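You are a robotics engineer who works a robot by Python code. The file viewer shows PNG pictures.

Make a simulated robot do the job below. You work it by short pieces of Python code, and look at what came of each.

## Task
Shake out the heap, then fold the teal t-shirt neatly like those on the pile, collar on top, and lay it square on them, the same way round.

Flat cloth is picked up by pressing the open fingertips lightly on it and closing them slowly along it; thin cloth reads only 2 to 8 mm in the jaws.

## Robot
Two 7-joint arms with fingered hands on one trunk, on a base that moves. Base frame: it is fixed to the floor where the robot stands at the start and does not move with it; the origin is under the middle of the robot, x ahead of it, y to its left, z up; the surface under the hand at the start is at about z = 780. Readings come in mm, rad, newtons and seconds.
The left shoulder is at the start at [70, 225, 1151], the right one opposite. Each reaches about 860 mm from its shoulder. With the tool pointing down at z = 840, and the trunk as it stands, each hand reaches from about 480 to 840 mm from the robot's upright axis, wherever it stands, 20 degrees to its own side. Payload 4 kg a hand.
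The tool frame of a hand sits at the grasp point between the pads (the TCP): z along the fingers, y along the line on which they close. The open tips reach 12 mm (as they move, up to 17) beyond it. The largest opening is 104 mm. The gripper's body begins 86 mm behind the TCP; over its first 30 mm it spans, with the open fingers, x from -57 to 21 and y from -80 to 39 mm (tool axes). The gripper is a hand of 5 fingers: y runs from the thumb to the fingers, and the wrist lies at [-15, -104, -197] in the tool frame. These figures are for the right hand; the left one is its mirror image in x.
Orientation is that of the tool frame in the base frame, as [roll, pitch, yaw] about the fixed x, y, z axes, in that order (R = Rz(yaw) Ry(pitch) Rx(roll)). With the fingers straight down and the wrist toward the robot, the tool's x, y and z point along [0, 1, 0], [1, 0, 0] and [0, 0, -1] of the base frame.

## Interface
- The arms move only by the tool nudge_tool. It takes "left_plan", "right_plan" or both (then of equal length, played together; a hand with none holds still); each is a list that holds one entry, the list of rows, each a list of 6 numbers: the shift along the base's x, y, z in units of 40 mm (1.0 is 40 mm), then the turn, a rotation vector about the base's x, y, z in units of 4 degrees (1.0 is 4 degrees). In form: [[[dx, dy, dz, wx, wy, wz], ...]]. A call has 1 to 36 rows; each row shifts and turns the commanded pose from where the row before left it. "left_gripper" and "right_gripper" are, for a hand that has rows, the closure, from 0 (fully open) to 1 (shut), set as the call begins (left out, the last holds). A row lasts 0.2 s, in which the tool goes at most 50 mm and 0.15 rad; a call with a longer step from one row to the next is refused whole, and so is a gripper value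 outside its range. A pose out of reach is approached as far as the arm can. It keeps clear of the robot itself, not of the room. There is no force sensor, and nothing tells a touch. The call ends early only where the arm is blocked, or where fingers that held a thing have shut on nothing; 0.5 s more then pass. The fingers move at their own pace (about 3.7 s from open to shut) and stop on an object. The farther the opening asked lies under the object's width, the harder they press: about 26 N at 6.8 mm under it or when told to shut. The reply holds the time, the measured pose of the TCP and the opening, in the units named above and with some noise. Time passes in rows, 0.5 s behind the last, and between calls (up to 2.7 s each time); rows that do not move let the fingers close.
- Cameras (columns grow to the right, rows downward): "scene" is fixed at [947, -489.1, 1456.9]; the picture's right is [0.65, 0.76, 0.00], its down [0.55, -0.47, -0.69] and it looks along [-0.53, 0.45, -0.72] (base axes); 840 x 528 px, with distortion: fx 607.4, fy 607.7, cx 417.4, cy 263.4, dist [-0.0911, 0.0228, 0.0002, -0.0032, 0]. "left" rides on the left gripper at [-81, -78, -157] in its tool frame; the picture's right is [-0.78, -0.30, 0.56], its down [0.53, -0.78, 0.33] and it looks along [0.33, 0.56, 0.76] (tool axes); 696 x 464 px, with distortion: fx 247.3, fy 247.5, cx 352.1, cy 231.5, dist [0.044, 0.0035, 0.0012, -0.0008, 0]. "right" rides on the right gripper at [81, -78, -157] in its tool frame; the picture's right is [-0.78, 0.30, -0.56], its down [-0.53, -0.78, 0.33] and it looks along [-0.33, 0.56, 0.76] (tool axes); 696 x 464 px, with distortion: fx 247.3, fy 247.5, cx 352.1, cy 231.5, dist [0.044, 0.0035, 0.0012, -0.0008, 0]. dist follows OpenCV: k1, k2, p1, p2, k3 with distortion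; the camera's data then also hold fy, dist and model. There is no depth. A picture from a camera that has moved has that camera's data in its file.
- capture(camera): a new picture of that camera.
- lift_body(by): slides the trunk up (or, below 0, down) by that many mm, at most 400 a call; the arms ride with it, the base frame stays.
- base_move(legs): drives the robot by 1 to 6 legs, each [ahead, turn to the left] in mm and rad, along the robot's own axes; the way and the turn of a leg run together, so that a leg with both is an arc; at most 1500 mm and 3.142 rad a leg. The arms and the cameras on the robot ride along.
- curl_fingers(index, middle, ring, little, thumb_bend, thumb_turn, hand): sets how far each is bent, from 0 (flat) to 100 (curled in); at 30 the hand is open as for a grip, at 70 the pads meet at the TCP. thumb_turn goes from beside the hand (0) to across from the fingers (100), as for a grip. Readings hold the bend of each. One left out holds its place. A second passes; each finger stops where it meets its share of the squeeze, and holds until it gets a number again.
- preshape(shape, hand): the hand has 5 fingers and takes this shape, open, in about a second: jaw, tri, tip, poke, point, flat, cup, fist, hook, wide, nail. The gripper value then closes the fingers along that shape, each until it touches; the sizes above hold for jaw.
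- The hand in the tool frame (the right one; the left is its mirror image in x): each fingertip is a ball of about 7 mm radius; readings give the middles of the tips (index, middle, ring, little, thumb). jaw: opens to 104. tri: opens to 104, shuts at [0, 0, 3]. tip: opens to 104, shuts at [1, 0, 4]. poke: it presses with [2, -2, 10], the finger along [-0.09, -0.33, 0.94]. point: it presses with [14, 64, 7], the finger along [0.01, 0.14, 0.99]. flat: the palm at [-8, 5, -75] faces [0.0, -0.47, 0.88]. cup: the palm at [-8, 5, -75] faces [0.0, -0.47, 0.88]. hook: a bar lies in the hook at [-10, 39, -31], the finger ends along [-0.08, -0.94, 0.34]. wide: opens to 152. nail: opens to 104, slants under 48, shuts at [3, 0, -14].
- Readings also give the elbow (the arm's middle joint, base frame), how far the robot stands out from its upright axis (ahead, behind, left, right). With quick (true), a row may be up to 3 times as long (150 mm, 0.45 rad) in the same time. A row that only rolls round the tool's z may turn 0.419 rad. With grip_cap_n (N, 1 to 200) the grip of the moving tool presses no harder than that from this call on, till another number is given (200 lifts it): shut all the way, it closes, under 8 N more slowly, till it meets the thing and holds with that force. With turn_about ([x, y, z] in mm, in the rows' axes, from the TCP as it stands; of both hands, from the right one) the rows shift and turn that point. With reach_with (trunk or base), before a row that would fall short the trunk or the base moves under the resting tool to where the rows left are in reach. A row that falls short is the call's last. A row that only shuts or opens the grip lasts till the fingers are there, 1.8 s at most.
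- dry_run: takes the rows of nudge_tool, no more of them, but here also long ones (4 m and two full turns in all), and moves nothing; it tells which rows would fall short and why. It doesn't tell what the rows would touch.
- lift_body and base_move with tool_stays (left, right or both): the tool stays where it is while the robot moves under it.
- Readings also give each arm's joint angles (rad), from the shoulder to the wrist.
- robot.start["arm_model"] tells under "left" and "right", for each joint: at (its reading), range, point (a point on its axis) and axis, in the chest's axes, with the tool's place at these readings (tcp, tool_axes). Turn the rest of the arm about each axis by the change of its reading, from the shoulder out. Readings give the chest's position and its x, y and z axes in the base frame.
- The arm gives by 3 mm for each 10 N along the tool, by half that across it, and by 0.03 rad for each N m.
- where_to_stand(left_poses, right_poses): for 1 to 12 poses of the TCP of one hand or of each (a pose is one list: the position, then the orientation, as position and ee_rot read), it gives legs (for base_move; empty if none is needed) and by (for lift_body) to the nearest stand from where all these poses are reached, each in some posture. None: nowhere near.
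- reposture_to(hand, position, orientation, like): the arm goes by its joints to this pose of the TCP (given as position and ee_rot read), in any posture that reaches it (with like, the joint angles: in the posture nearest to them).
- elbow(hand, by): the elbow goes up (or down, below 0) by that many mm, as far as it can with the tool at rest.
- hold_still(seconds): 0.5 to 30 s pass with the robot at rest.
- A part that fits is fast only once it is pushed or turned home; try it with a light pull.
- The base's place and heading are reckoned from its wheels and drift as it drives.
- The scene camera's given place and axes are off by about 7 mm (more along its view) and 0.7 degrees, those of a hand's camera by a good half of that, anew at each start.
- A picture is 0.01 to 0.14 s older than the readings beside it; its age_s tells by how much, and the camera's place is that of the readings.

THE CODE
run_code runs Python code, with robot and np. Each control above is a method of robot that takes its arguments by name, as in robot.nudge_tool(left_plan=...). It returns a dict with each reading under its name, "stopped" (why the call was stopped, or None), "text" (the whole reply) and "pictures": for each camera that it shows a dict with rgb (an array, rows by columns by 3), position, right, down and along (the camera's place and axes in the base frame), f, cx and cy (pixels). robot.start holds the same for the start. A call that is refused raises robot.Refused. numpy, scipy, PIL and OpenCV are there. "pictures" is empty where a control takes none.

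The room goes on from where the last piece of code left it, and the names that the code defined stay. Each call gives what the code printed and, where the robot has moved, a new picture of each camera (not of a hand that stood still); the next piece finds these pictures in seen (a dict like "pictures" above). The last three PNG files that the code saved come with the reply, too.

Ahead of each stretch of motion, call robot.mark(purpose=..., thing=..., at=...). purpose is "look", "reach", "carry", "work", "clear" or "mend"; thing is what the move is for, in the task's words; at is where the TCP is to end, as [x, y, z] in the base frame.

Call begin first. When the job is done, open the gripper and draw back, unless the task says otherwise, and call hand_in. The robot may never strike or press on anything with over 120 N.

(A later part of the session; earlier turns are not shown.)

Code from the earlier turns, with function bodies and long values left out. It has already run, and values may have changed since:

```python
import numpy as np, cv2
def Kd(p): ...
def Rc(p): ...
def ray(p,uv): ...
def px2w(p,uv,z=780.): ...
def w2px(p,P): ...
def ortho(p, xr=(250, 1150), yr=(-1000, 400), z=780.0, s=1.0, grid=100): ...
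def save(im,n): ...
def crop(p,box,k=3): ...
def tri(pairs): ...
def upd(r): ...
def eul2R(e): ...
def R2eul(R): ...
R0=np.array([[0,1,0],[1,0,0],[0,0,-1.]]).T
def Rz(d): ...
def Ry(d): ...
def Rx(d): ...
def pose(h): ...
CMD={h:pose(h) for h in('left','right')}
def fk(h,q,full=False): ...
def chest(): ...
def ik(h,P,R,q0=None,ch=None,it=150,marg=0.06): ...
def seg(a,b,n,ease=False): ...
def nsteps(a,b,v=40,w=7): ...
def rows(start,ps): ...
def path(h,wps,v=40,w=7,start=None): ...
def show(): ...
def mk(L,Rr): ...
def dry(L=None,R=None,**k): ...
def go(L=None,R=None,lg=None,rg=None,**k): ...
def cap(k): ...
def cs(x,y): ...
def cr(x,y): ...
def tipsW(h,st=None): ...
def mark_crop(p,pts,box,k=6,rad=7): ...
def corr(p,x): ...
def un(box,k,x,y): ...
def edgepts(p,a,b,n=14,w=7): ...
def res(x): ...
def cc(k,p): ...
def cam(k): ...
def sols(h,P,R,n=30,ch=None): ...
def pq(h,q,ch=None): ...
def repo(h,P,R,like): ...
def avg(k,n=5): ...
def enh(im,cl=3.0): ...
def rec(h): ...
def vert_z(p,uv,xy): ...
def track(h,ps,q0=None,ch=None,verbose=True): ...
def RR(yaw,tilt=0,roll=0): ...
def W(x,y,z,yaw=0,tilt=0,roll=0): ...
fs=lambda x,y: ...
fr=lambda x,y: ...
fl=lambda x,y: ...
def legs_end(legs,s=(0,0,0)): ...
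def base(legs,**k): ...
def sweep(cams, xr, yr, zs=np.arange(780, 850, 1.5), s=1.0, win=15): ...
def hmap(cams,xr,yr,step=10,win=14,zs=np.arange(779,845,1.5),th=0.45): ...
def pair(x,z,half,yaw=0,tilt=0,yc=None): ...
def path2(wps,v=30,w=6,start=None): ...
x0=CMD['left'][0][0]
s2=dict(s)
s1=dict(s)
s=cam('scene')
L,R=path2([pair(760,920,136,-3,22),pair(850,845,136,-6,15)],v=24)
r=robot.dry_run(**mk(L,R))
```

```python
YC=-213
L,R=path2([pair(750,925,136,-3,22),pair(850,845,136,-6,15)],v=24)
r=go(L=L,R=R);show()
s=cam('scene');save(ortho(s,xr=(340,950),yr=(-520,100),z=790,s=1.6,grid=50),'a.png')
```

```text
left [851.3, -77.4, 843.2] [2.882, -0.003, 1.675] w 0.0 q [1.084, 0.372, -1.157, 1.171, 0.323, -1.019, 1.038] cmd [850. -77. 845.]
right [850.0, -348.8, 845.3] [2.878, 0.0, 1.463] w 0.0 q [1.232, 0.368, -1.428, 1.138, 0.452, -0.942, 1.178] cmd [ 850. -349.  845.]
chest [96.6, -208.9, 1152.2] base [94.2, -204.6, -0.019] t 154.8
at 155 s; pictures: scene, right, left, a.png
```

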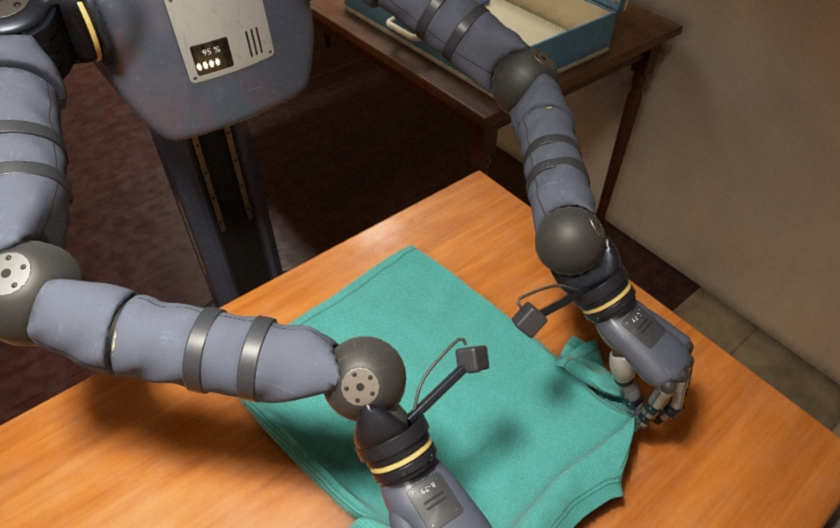

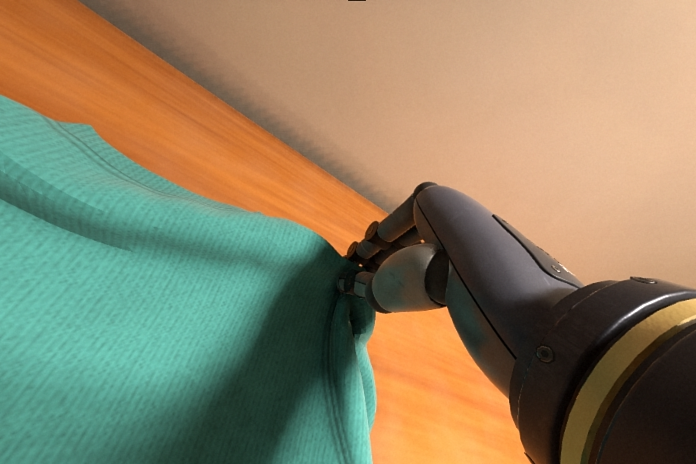

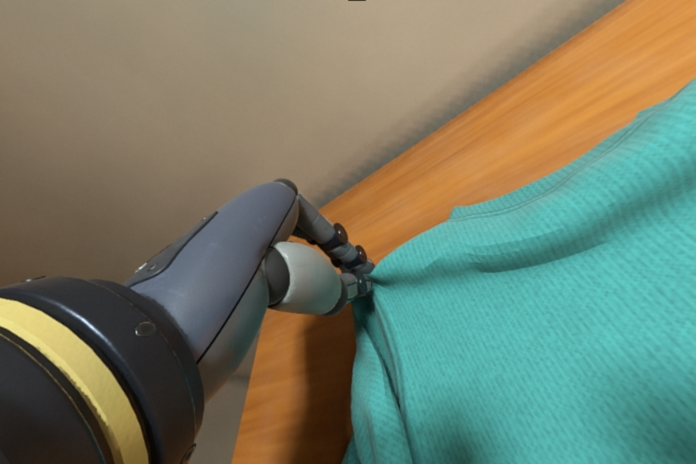

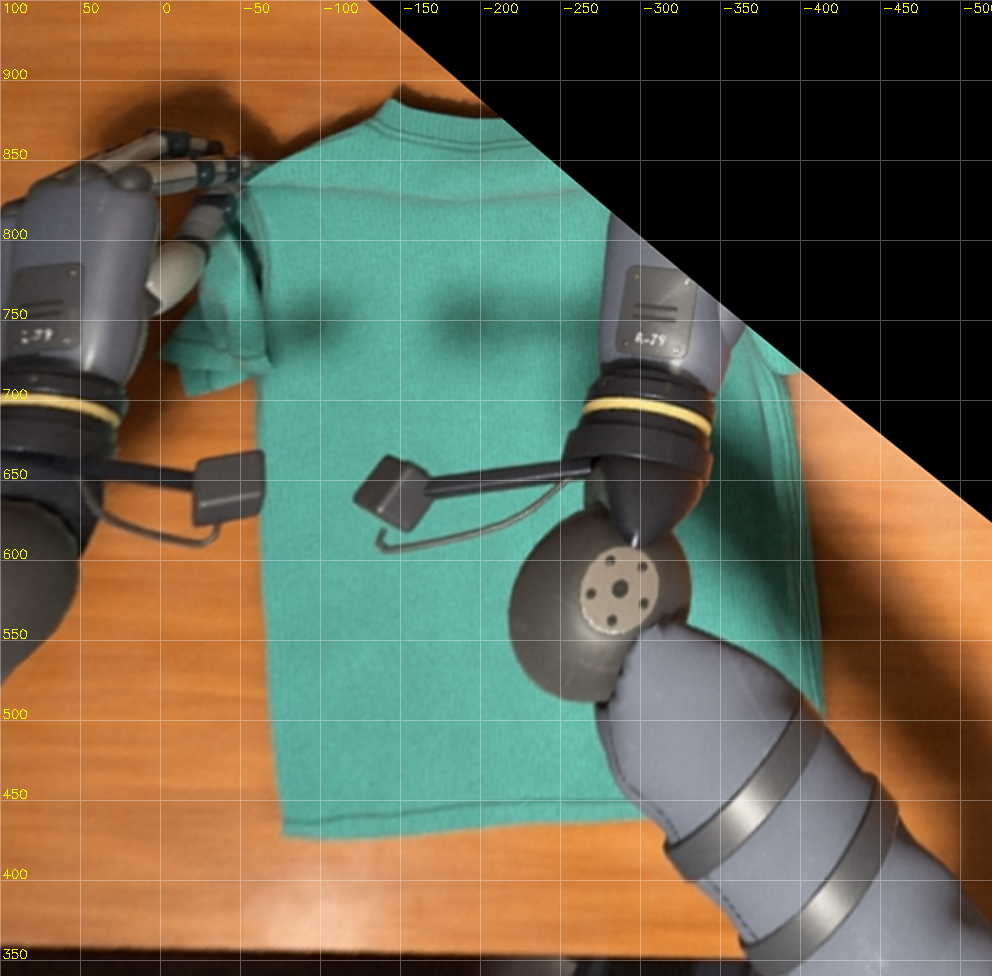

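```python
L,R=path2([(W(852,-83,802,8,10),W(863,-358,802,-4,10))],v=10)
r=go(L=L,R=R)
robot.mark(purpose='clear',thing='teal t-shirt',at=[740,30,950])
a=(CMD['left'],CMD['right'])
L=[a[0]]*4;R=[a[1]]*4
L2,R2=path2([(W(855,-80,845,8,10),W(866,-361,845,-4,10))],v=14,start=a)
L3,R3=path2([(W(810,-10,930,-15,5),W(820,-440,930,15,5)),(W(730,40,960,-35,0),W(740,-490,960,35,0))],v=30,start=(L2[-1],R2[-1]))
r=go(L=L+L2+L3,R=R+R2+R3,lg=0.55,rg=0.55);show()
l=avg('left',3);s=avg('scene',3);p=avg('right',3)
save(ortho(s,xr=(380,950),yr=(-520,80),z=790,s=1.7,grid=50),'a.png')
save(np.hstack([ortho(q,xr=(380,950),yr=(-520,80),z=790,s=1.3,grid=50) for q in(l,p)]),'b.png')
```

```text
left [729.9, 39.7, 960.4] [-3.142, -0.005, 0.962] w 46.8 q [1.201, 0.88, -0.995, 1.524, 1.344, -1.192, -0.052] cmd [730.  40. 960.]
right [740.0, -490.3, 960.3] [3.138, 0.003, 2.187] w 46.3 q [1.382, 0.883, -1.257, 1.395, 1.524, -1.073, -0.171] cmd [ 740. -490.  960.]
chest [96.5, -209.0, 1151.5] base [94.2, -204.6, -0.019] t 161.9
at 162 s; pictures: scene, right, left, a.png, b.png
```

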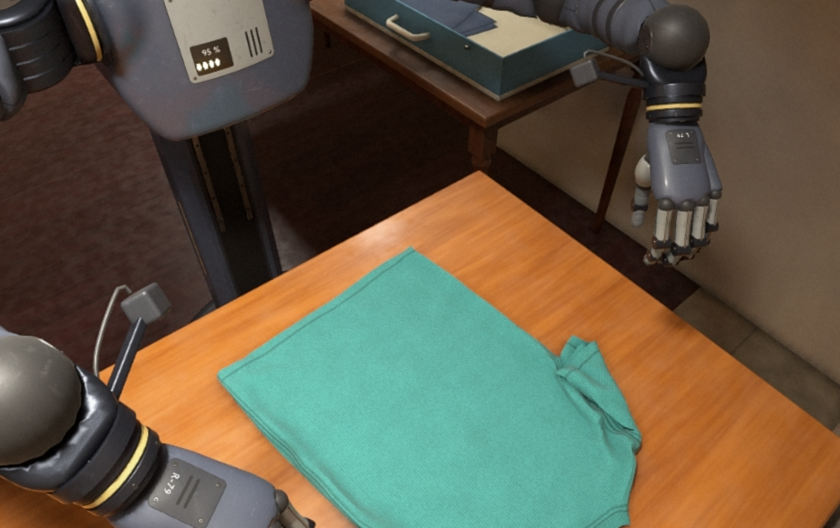

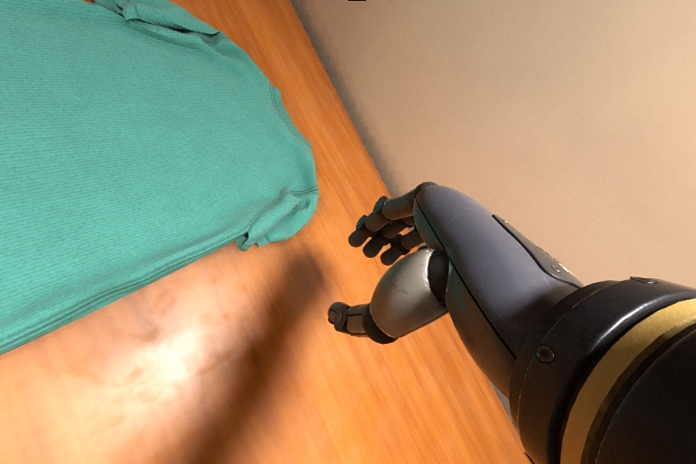

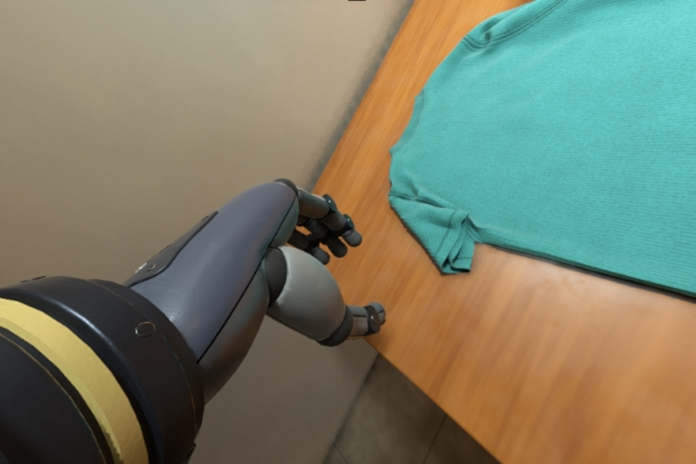

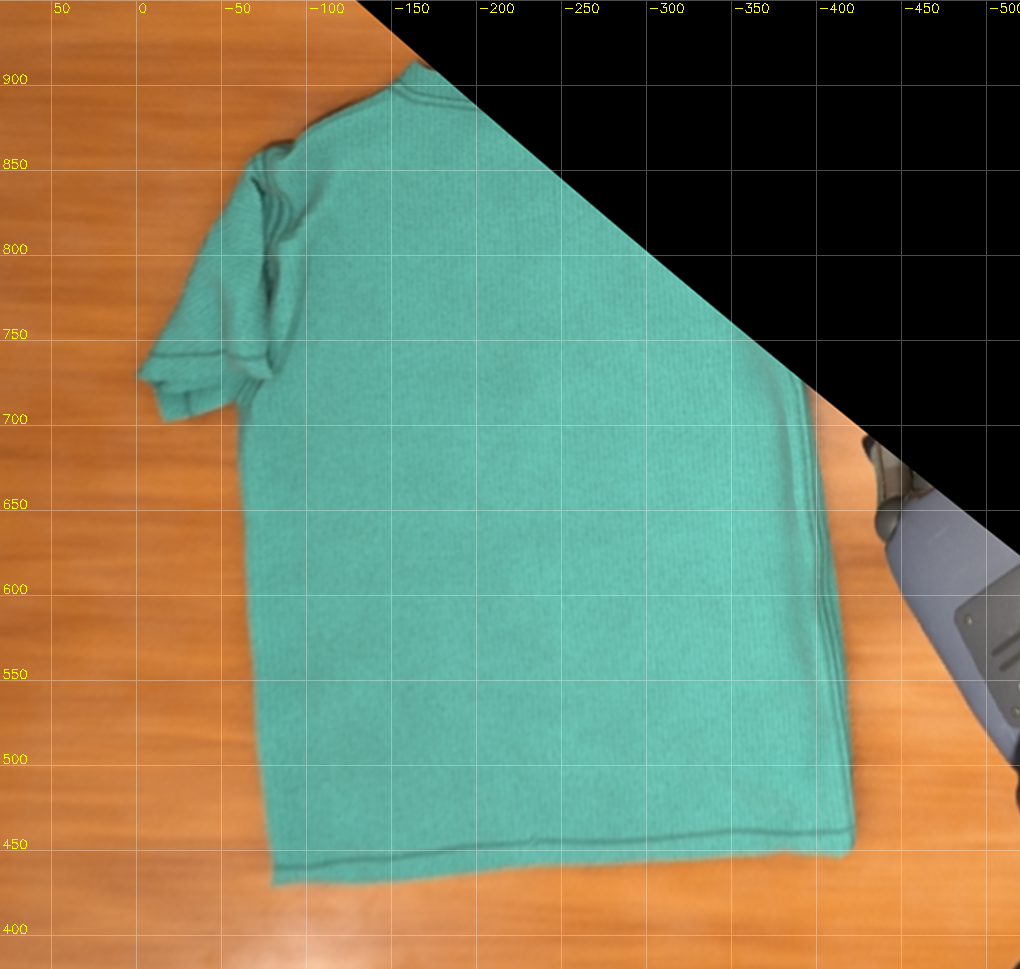

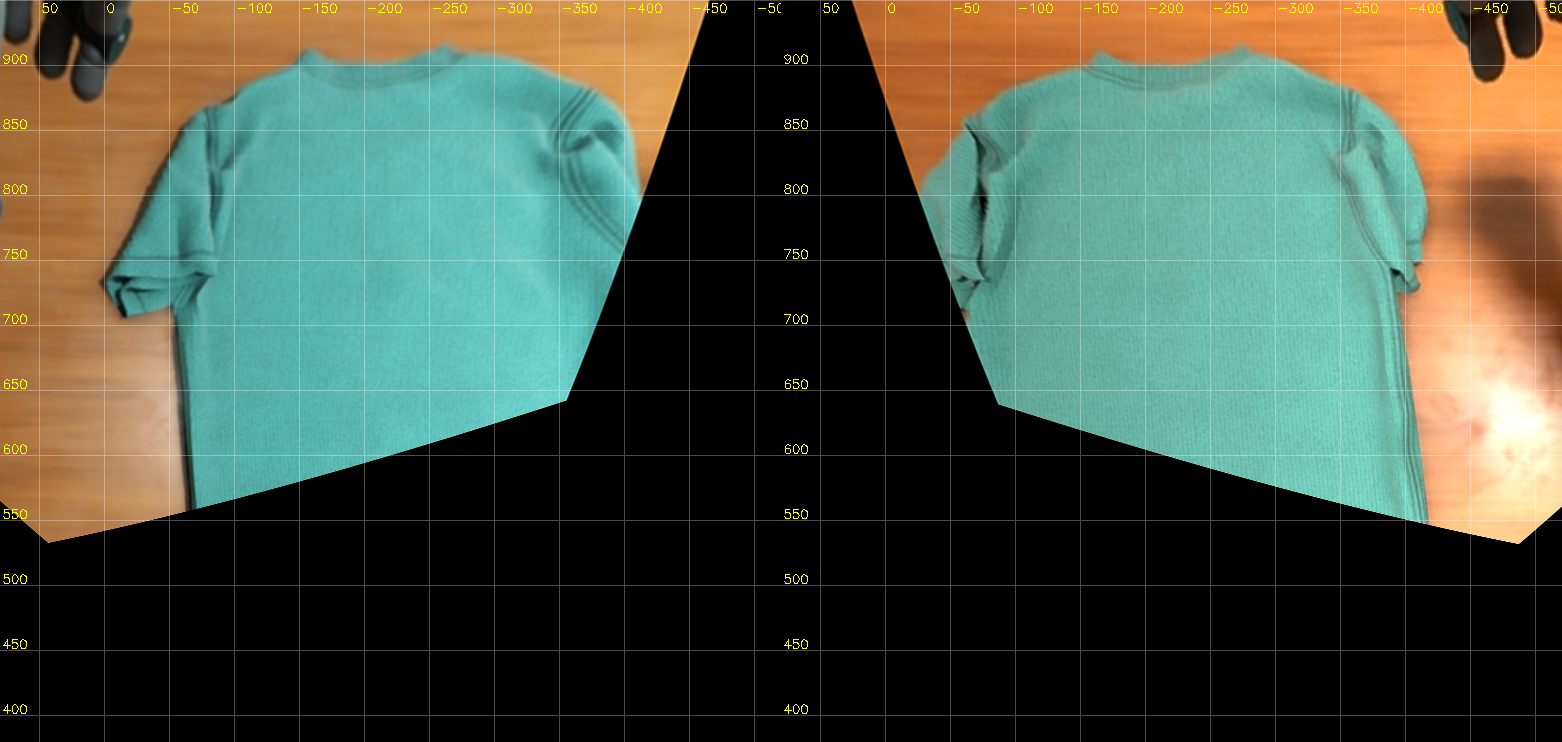

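```python
save(enh(crop(s,(535,320,665,480),7),1.5),'a.png')
save(enh(crop(l,(375,165,505,295),8),1.5),'b.png')
save(enh(crop(p,(215,160,335,270),9),1.5),'c.png')
SA,LA,RA=s,l,p
```

```text
at 162 s; pictures: a.png, b.png, c.png
```

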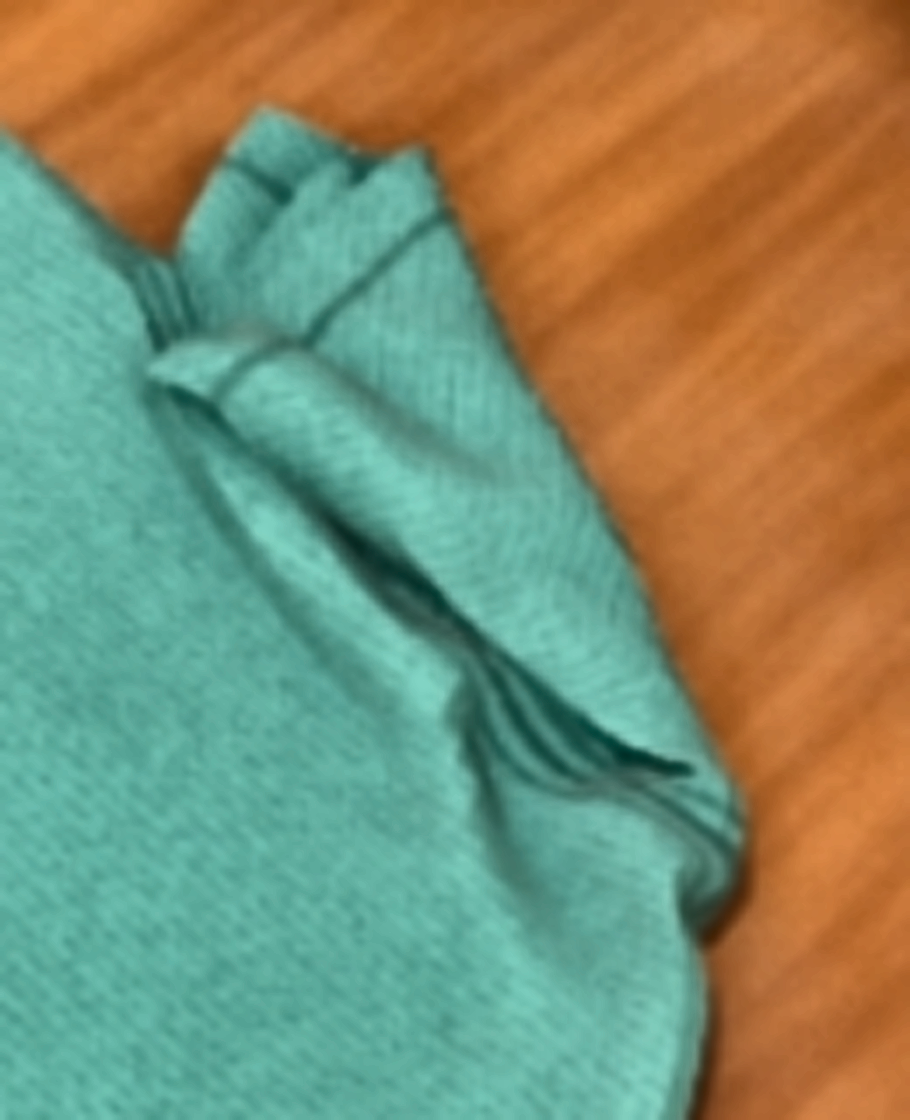

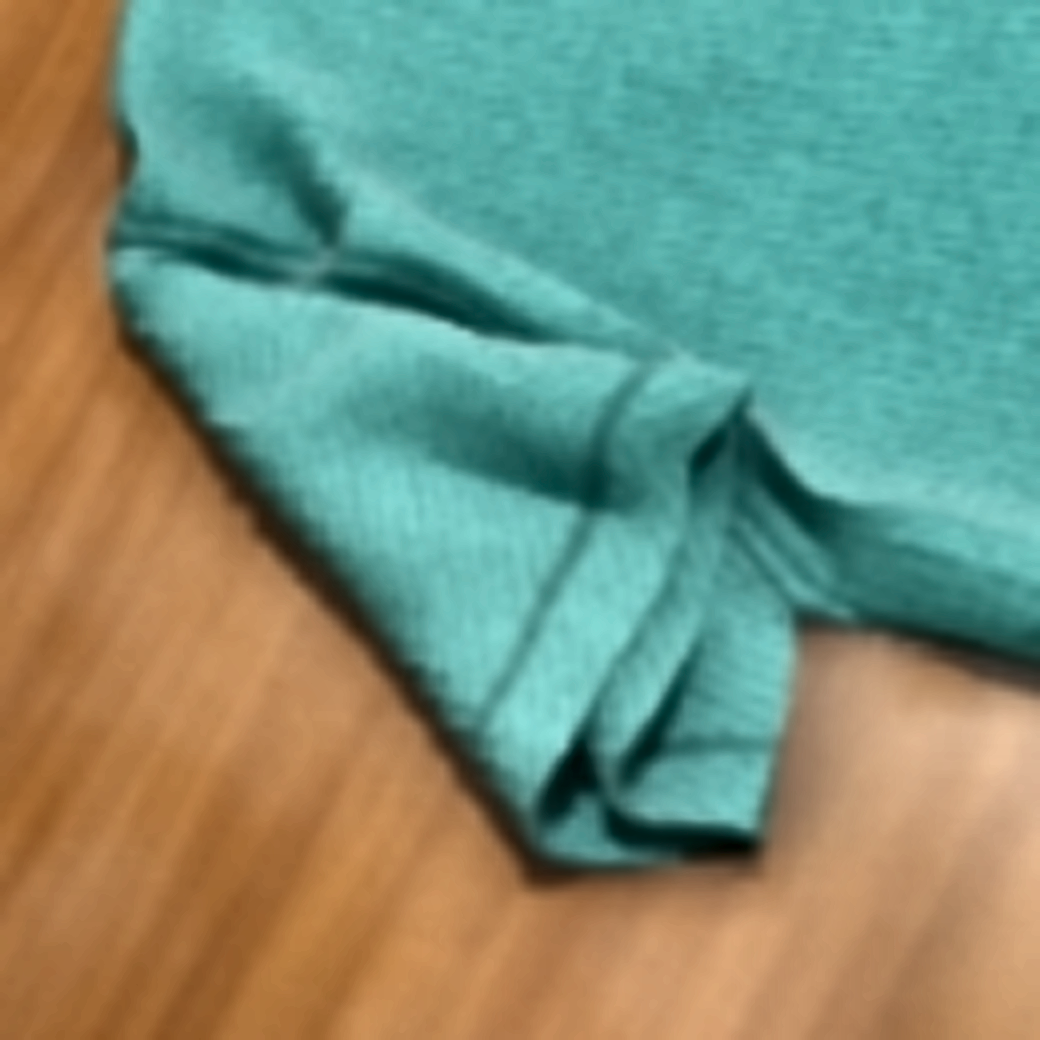

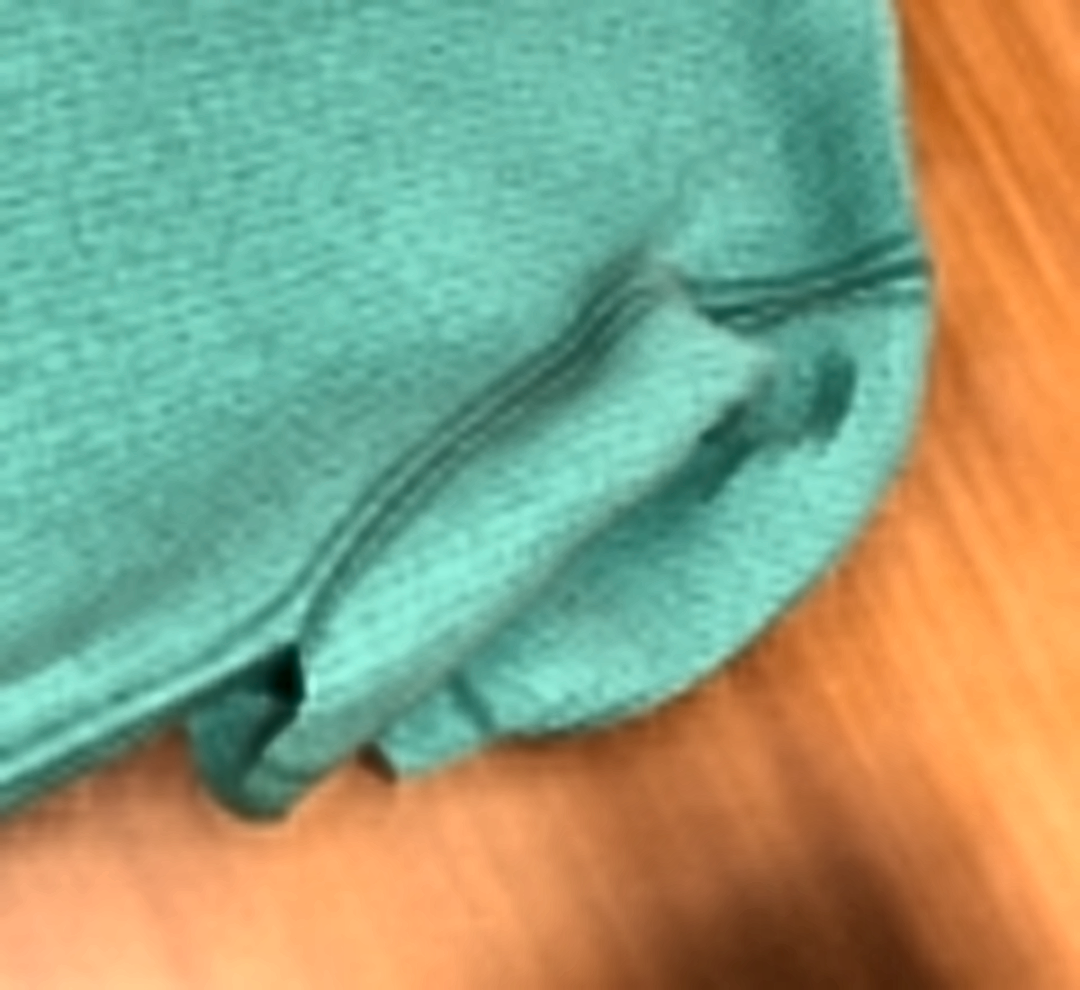

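```python
H,Q=hmap([SA,LA,RA],(710,800),(-100,-10),zs=np.arange(781,830,1.5),th=0.4,win=12)
fs=lambda x,y:(SA,un((535,320),7,x,y));fl=lambda x,y:(LA,un((375,165),8,x,y));fr=lambda x,y:(RA,un((215,160),9,x,y))
for k,v in {'upper corner':[fs(150,372),fl(750,385)],'stitch at edge':[fs(217,405),fl(647,365)],'stitch valley':[fs(308,342),fl(592,505)],'fold end':[fs(425,147),fl(535,825)],'under corner':[fs(268,106),fl(760,840)],'armpit':[fs(178,262),fl(800,615)],'tip':[fs(738,855),fl(115,235)]}.items():
    X,e=tri(v);print(k,np.round(X),np.round(np.array(e).ravel(),1))
print(px2w(RA,[un((215,160),9,*q) for q in[(395,778),(492,730),(660,712),(830,570),(930,268),(270,820),(300,650)]],790).round())
save(np.hstack([enh(ortho(SA,xr=(680,900),yr=(-130,50),z=800,s=3.5,grid=20),1.2),enh(ortho(RA,xr=(680,900),yr=(-480,-320),z=790,s=3.5,grid=20),1.2)]),'a.png')
```

```text
-10  -20  -30  -40  -50  -60  -70  -80  -90 -100
800    .    .    .    .   13   26   18   18   18   16
790    .    .   16   14   20    .   19   18   18   16
780    .   10    8   10   20    .   18   16   18   13
770    .    .    1    6   19    .   19   18   18   12
760    .    .    .    .    .    .   43   43   13   10
750    .    .    .    .    .    .    .    .   12    .
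740    .    .    .    .    1    4    .   22   22   10
730    .    .    .    .    .    .    .    .    1    .
720    .    .    .    .    .    .    .   13   19    .
710    .    .    .    .    .   20    .   14   30    .
upper corner [733. -83. 799.] [ 1.7  0.3  1.9 -0.4]
stitch at edge [748. -81. 802.] [ 2.2  0.3  2.3 -0.5]
stitch valley [747. -57. 799.] [ 1.2  0.1  1.2 -0.3]
fold end [733.  -5. 799.] [ 0.9  0.   1.  -0.2]
under corner [705. -17. 793.] [ 0.7  0.1  0.9 -0.1]
armpit [716. -54. 786.] [ 1.   0.2  1.2 -0.2]
tip [862. -78. 796.] [ 0.3 -0.   0.2 -0.1]
[[ 749. -412.  790.]
 [ 765. -411.  790.]
 [ 791. -418.  790.]
 [ 832. -406.  790.]
 [ 882. -359.  790.]
 [ 730. -411.  790.]
 [ 745. -389.  790.]]
at 162 s; pictures: a.png
```

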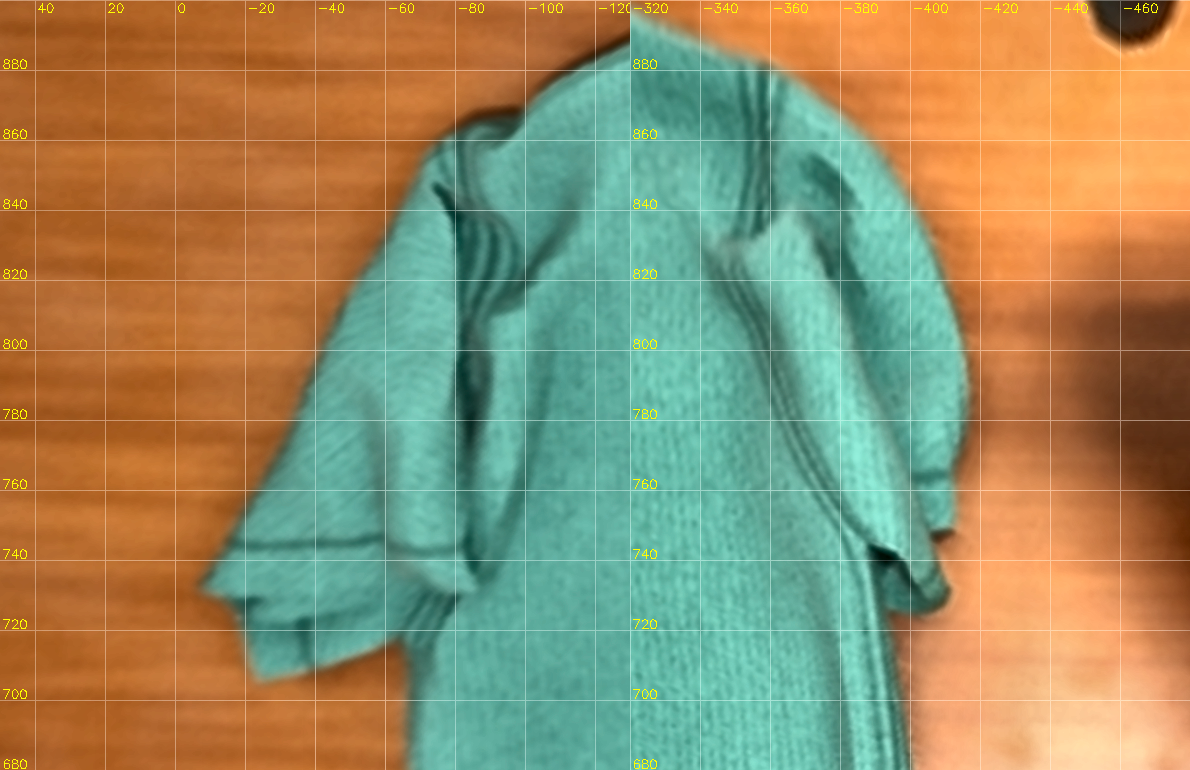

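```python
def WT(x,y,z,yaw=0,fwd=0,side=0): return (np.array([x,y,z],float),Rx(side)@Ry(-fwd)@Rz(yaw)@R0)
ZT=783.
def table_res(p,e,uv):
    Wp=px2w(p,uv,ZT);return Wp
eb=px2w(LA,edgepts(LA,(410,5),(322,175),8),ZT); el=px2w(LA,edgepts(LA,(385,358),(490,455),8),ZT); er=px2w(RA,edgepts(RA,(293,5),(378,170),8),ZT)
sl=px2w(SA,edgepts(SA,(490,178),(830,430),8),ZT); sb=px2w(SA,edgepts(SA,(828,522),(837,500),3,3),ZT)
print(eb.round(1)[:,:2].T,el.round(1)[:,:2].T,er.round(1)[:,:2].T,sl.round(1)[:,:2].T,sb.round(1)[:,:2].T,sep='\n')
psL=path('left',[WT(752,-58,850,-80)],v=22,w=6);psR=path('right',[WT(785,-412,845,45)],v=20)
L2=path('left',[WT(752,-62,804,-80),WT(765,-25,850,-80,5),WT(785,20,805,-75,8)],v=25,start=psL[-1])
R2=path('right',[WT(785,-412,794,45),WT(815,-430,815,60,8),WT(845,-445,803,75,18)],v=25,start=psR[-1])
track('left',psL+L2);track('right',psR+R2);r=robot.dry_run(**mk(psL+L2,psR+R2));print(r['text'][:300])
```

```text
[[1053.2 1054.1 1055.2 1055.6 1056.6 1057.8 1058.9 1059.7]
 [-491.8 -433.6 -375.2 -316.3 -257.5 -198.6 -139.4  -79.9]]
[[752.8 734.2 715.6 697.  678.4 659.8 641.2 622.7]
 [134.3 134.5 134.6 134.8 135.  135.4 135.6 136. ]]
[[1061.5 1060.3 1059.2 1058.4 1057.4 1056.2 1055.7 1054.7]
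 [  56.    -2.5  -60.7 -118.9 -177.1 -235.5 -293.6 -351.9]]
[[ 383.1  473.2  563.4  653.4  743.6  833.7  923.7 1013.8]
 [ 138.6  137.4  136.   134.8  133.5  131.8  130.7  129.3]]
[[1065.4 1065.2 1063.6]
 [  14.1   31.7   48.6]]
15 [785.  20. 805.] 0 0 [ 1.05  0.51 -0.86  0.81  1.57 -1.19 -1.32] marg 0.77 j 4 elbow [ 430.  164. 1017.]
16 [ 845. -445.  803.] 1 0 [ 1.26  0.2  -0.68  0.13  1.51 -1.1  -1.83] marg 0.09 j 4 elbow [ 481. -487. 1067.]
every row is in reach
left fingertips at the last pose, as now bent (base frame): [[789.0, -11.0, 801.0], [805.0, -7.0, 803.0], [821.0, -2.0, 808.0], [834.0, 0.0, 823.0], [779.0, 50.0, 800.0]]
right fingertips at the last pose, as now bent (base frame): [[849.0, -413.0, 800.0], [864.0, -418.0, 805.0
at 162 s; pictures: scene
```

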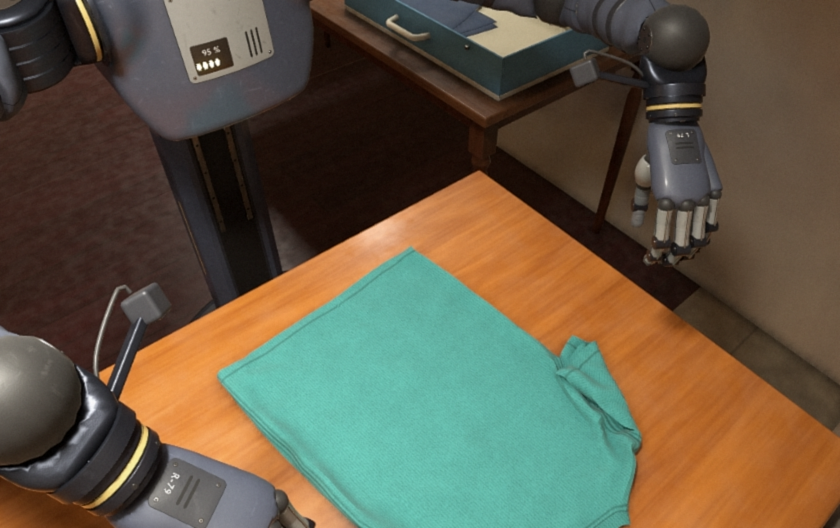

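```python
robot.mark(purpose='reach',thing='teal t-shirt (both sleeves)',at=[752,-60,804])
r=go(L=psL,R=psR,lg=0.64,rg=0.66);show();rec('left');rec('right')
l=avg('left',3);s=avg('scene',3);p=avg('right',3)
H,Q=hmap([SA,LA,l],(720,800),(-110,-20),zs=np.arange(781,830,1.),th=0.4,win=10)
H,Q=hmap([RA,p],(730,830),(-430,-350),zs=np.arange(781,830,1.),th=0.5,win=10)
save(mark_crop(l,tipsW('left')+[0,-4,-46],(300,170,520,390),4.5),'a.png')
save(mark_crop(p,tipsW('right')+[0,0,-51],(200,170,420,390),4.5),'b.png')
```

```text
left [753.3, -57.7, 849.3] [3.142, -0.002, 0.178] w 36.5 q [1.154, 0.469, -1.007, 0.942, 1.621, -1.299, -1.086] cmd [752. -58. 850.]
right [784.9, -411.2, 845.2] [-3.14, -0.003, 2.358] w 34.6 q [1.243, 0.579, -1.286, 1.051, 1.56, -0.929, -0.463] cmd [ 785. -412.  845.]
chest [96.6, -208.9, 1150.9] base [94.2, -204.6, -0.019] t 164.6
left 36.5 [[-6.0, 25.6, 3.6], [11.6, 25.9, 4.5], [27.8, 26.3, 1.4], [42.9, 28.1, -12.5], [-0.2, -26.4, 3.0]] [56.0, 56.0, 55.0, 56.0, 56.0, 100.0]
right 34.6 [[6.3, 25.5, 3.6], [-10.6, 24.9, 4.0], [-27.7, 25.7, -0.7], [-42.9, 28.7, -12.1], [1.2, -26.4, 3.0]] [56.0, 57.0, 57.0, 56.0, 57.0, 100.0]
     -20  -30  -40  -50  -60  -70  -80  -90 -100 -110
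800   10    .    7    .   25   18   18   18   15   16
790    .   12   13    .   28   31   19   17   36    .
780    .   48    .   28   23   44   18   16    .    .
770    8    9    .   21   22   43   42   16    .    .
760   11    1    .   21   20    .   41    .    .   12
750    1   24    .   36   20    .    3    .    .    .
740   23   23   23   22    2   37   24   22   22    .
730   49    .   35   31    .   22   42    1   16    .
720    7    .   18   49   23   10   12   17    .    .
    -350 -360 -370 -380 -390 -400 -410 -420 -430
830   38   44    .    5   12   19   14    1   22
820    7    1    .   15   13   23   11   28   37
810   13   11    1   26   19   21    9    3    .
800   15   16   11   24   26   28   11    5    .
790   22   16   13   29   31   28   14    7    2
780   34   19   17   24   35   35   18    8    .
770    5   15   21   20   37   35    7   12    .
760   14   13   23   24   37   38    9   19   30
750   18   12   22   26   27   42   11    1   45
740    6    1   21   27   26   27   20    1    .
730    9    5   15   24   26   27    2    8    .
at 165 s; pictures: scene, right, left, a.png, b.png
```

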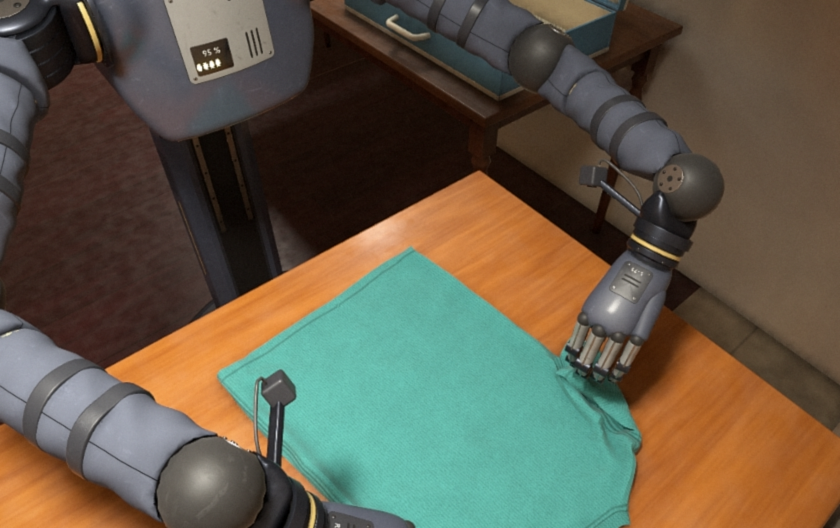

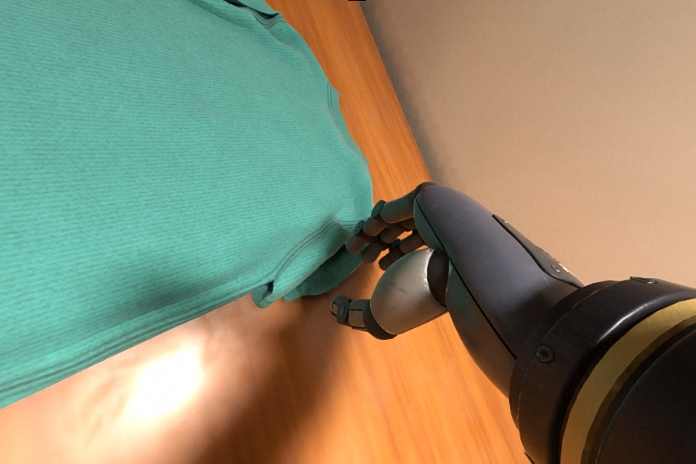

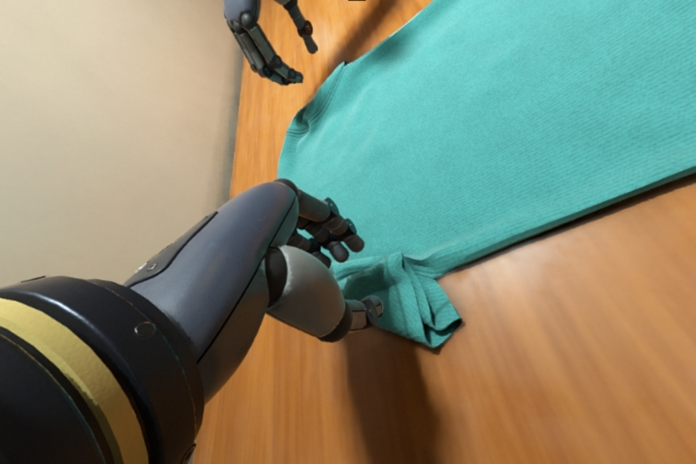

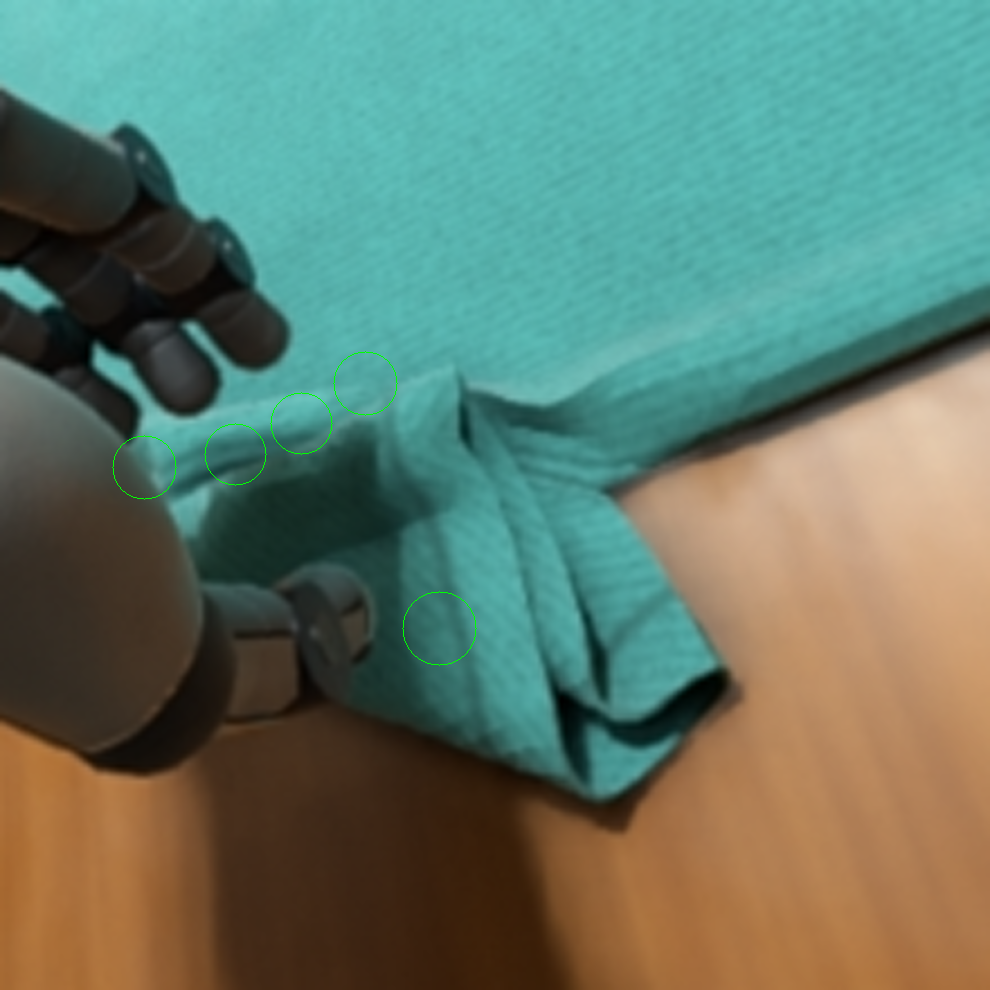

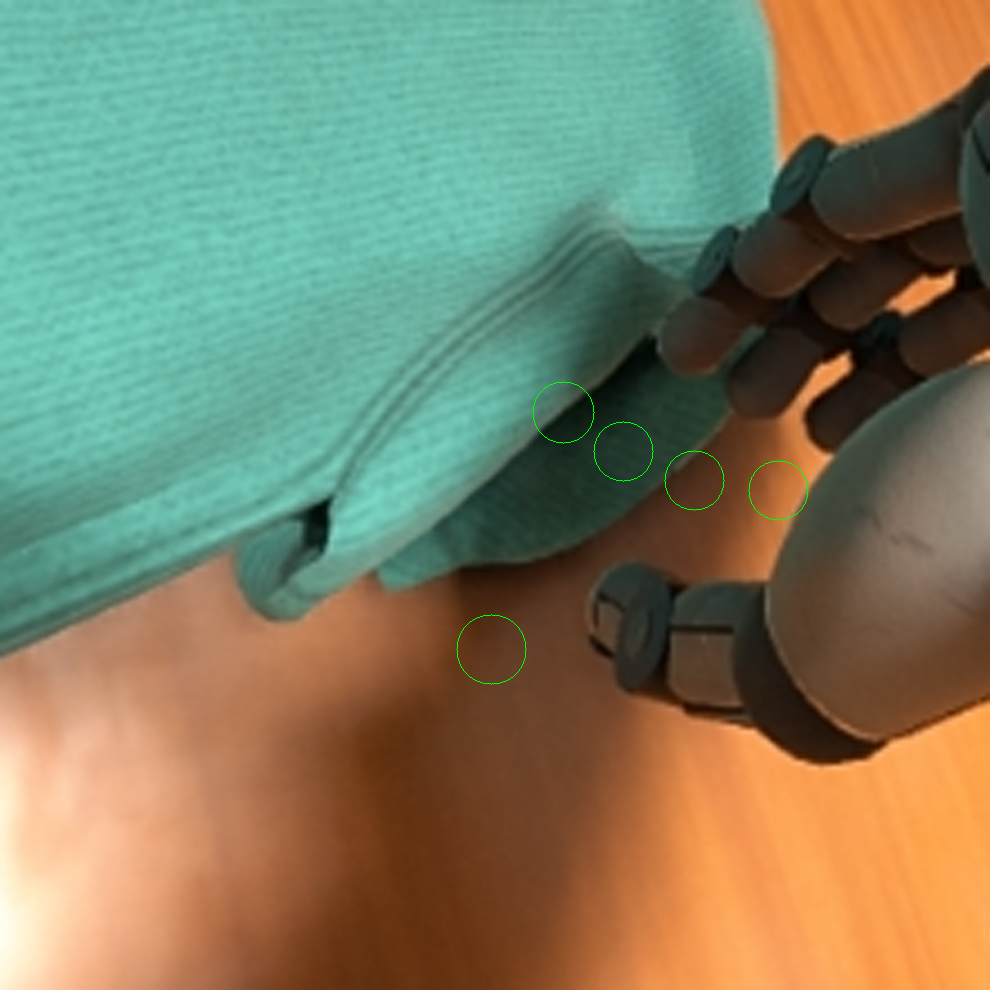

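```python
L,R=path2([(WT(752,-66,828,-80),WT(792,-418,820,41))],v=12)
L2,R2=path2([(WT(752,-66,806,-80),WT(792,-418,793.5,41))],v=8,start=(L[-1],R[-1]))
r=go(L=L+L2,R=R+R2);show()
a=crop(cam('left'),(300,180,500,380),3);a2=crop(cam('right'),(230,180,430,380),3)
r=go(L=[CMD['left']]*9,R=[CMD['right']]*9,lg=1.0,rg=1.0);rec('left');rec('right')
b=crop(cam('left'),(300,180,500,380),3);b2=crop(cam('right'),(230,180,430,380),3)
save(np.vstack([np.hstack([a,b]),np.hstack([a2,b2])]),'a.png')
```

```text
left [753.6, -65.5, 805.4] [3.142, -0.002, 0.178] w 36.5 q [1.11, 0.428, -1.037, 0.864, 1.63, -1.229, -1.154] cmd [752. -66. 806.]
right [792.8, -417.7, 794.2] [-3.14, 0.003, 2.288] w 34.6 q [1.168, 0.532, -1.288, 0.955, 1.52, -0.831, -0.464] cmd [ 792.  -418.   793.5]
chest [96.7, -208.9, 1151.6] base [94.2, -204.6, -0.019] t 166.4
left 0.0 [[-7.0, 5.0, 4.6], [9.2, 1.6, 5.0], [28.3, 0.3, 1.7], [43.2, 1.8, -11.0], [-1.1, -7.1, 4.1]] [68.0, 71.0, 72.0, 72.0, 70.0, 100.0]
right 0.0 [[7.0, 0.8, 4.0], [-10.1, 2.3, 4.6], [-27.4, 0.3, -0.2], [-42.8, 1.9, -12.1], [-1.3, 0.5, 1.6]] [71.0, 71.0, 72.0, 72.0, 70.0, 100.0]
at 171 s; pictures: scene, right, left, a.png
```

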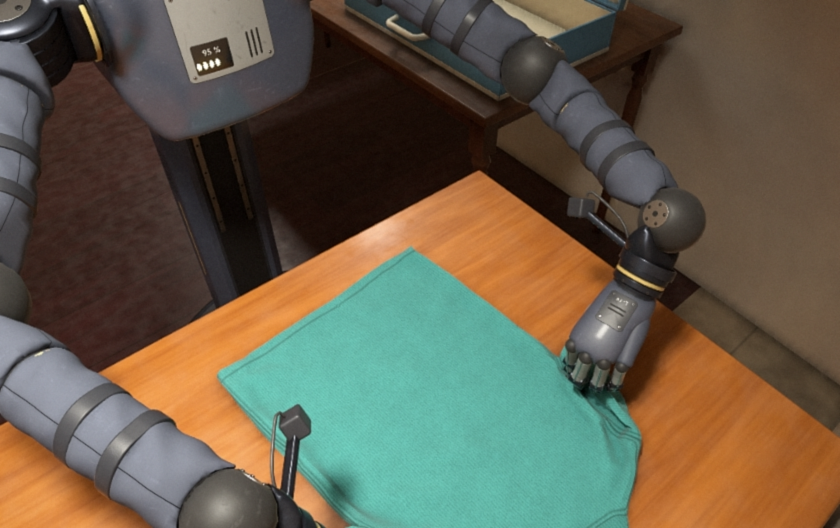

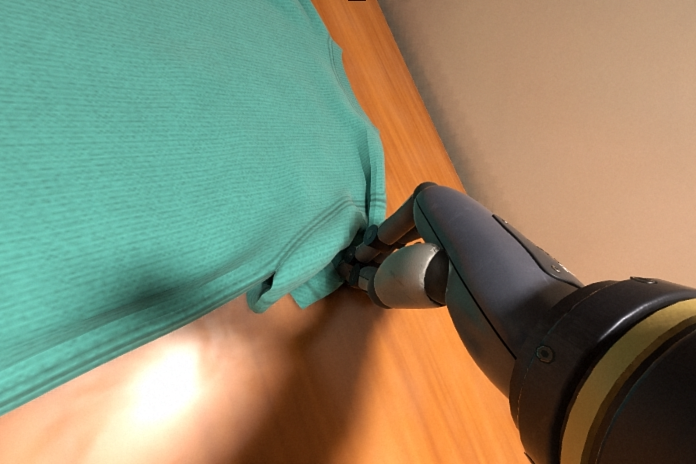

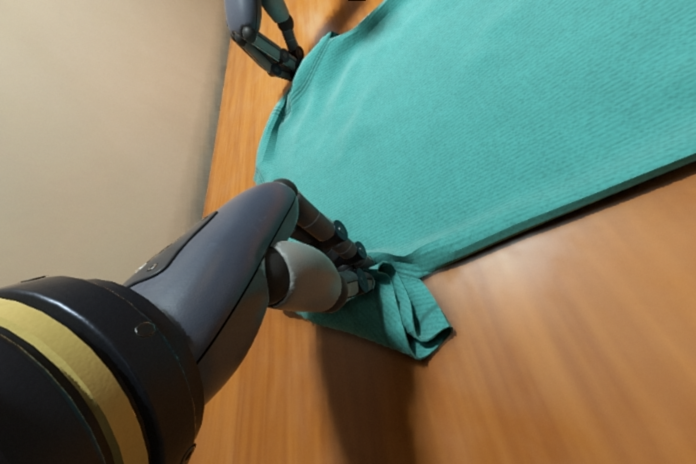

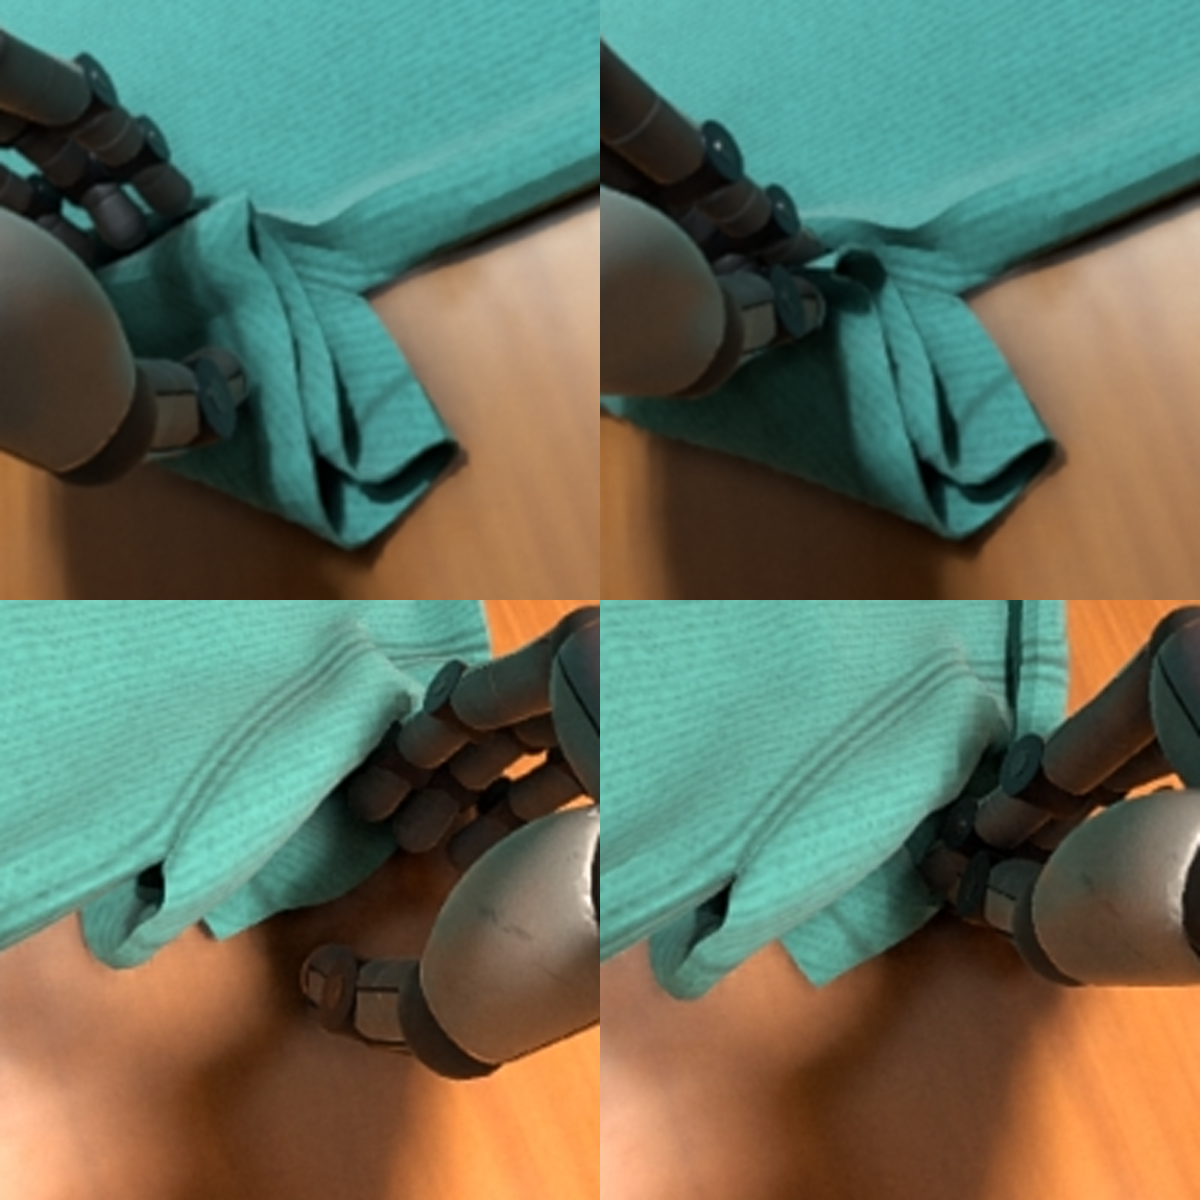

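```python
robot.mark(purpose='work',thing='teal t-shirt (pull the sleeves out flat)',at=[785,15,805])
R=seg(CMD['right'],WT(792,-418,792,41),1);R+=seg(R[-1],WT(824,-448,792,50),7)
L=seg(CMD['left'],WT(757,-48,848,-80),8)
r=robot.dry_run(**mk(L,R));print(r['text'][:100])
r=go(L=L,R=R);show();rec('left');rec('right')
save(np.hstack([crop(cam('left'),(280,180,500,400),3),crop(cam('right'),(210,160,430,380),3)]),'a.png')
save(crop(cam('scene'),(500,280,700,480),4),'b.png')
```

```text
every row is in reach
left fingertips at the last pose, as now bent (base frame): [[752.0, -54.0, 84
left [757.6, -47.8, 847.9] [3.14, -0.002, 0.18] w 0.0 q [1.162, 0.469, -1.011, 0.901, 1.637, -1.304, -1.122] cmd [757. -48. 848.]
right [824.4, -447.2, 793.5] [3.136, 0.0, 2.445] w 0.0 q [1.232, 0.314, -1.14, 0.387, 1.726, -1.009, -1.07] cmd [ 824. -448.  792.]
chest [96.4, -208.6, 1151.6] base [94.2, -204.6, -0.019] t 172.9
left 0.0 [[-7.0, 5.0, 4.6], [9.2, 1.6, 5.0], [28.3, 0.3, 1.7], [43.2, 1.8, -11.0], [-0.1, -7.3, 3.5]] [68.0, 71.0, 72.0, 72.0, 70.0, 100.0]
right 0.0 [[7.0, 0.8, 4.0], [-10.1, 2.3, 4.6], [-27.4, 0.3, -0.2], [-42.8, 1.9, -12.1], [-1.3, 0.5, 1.6]] [71.0, 71.0, 72.0, 72.0, 70.0, 100.0]
at 173 s; pictures: scene, right, left, a.png, b.png
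```

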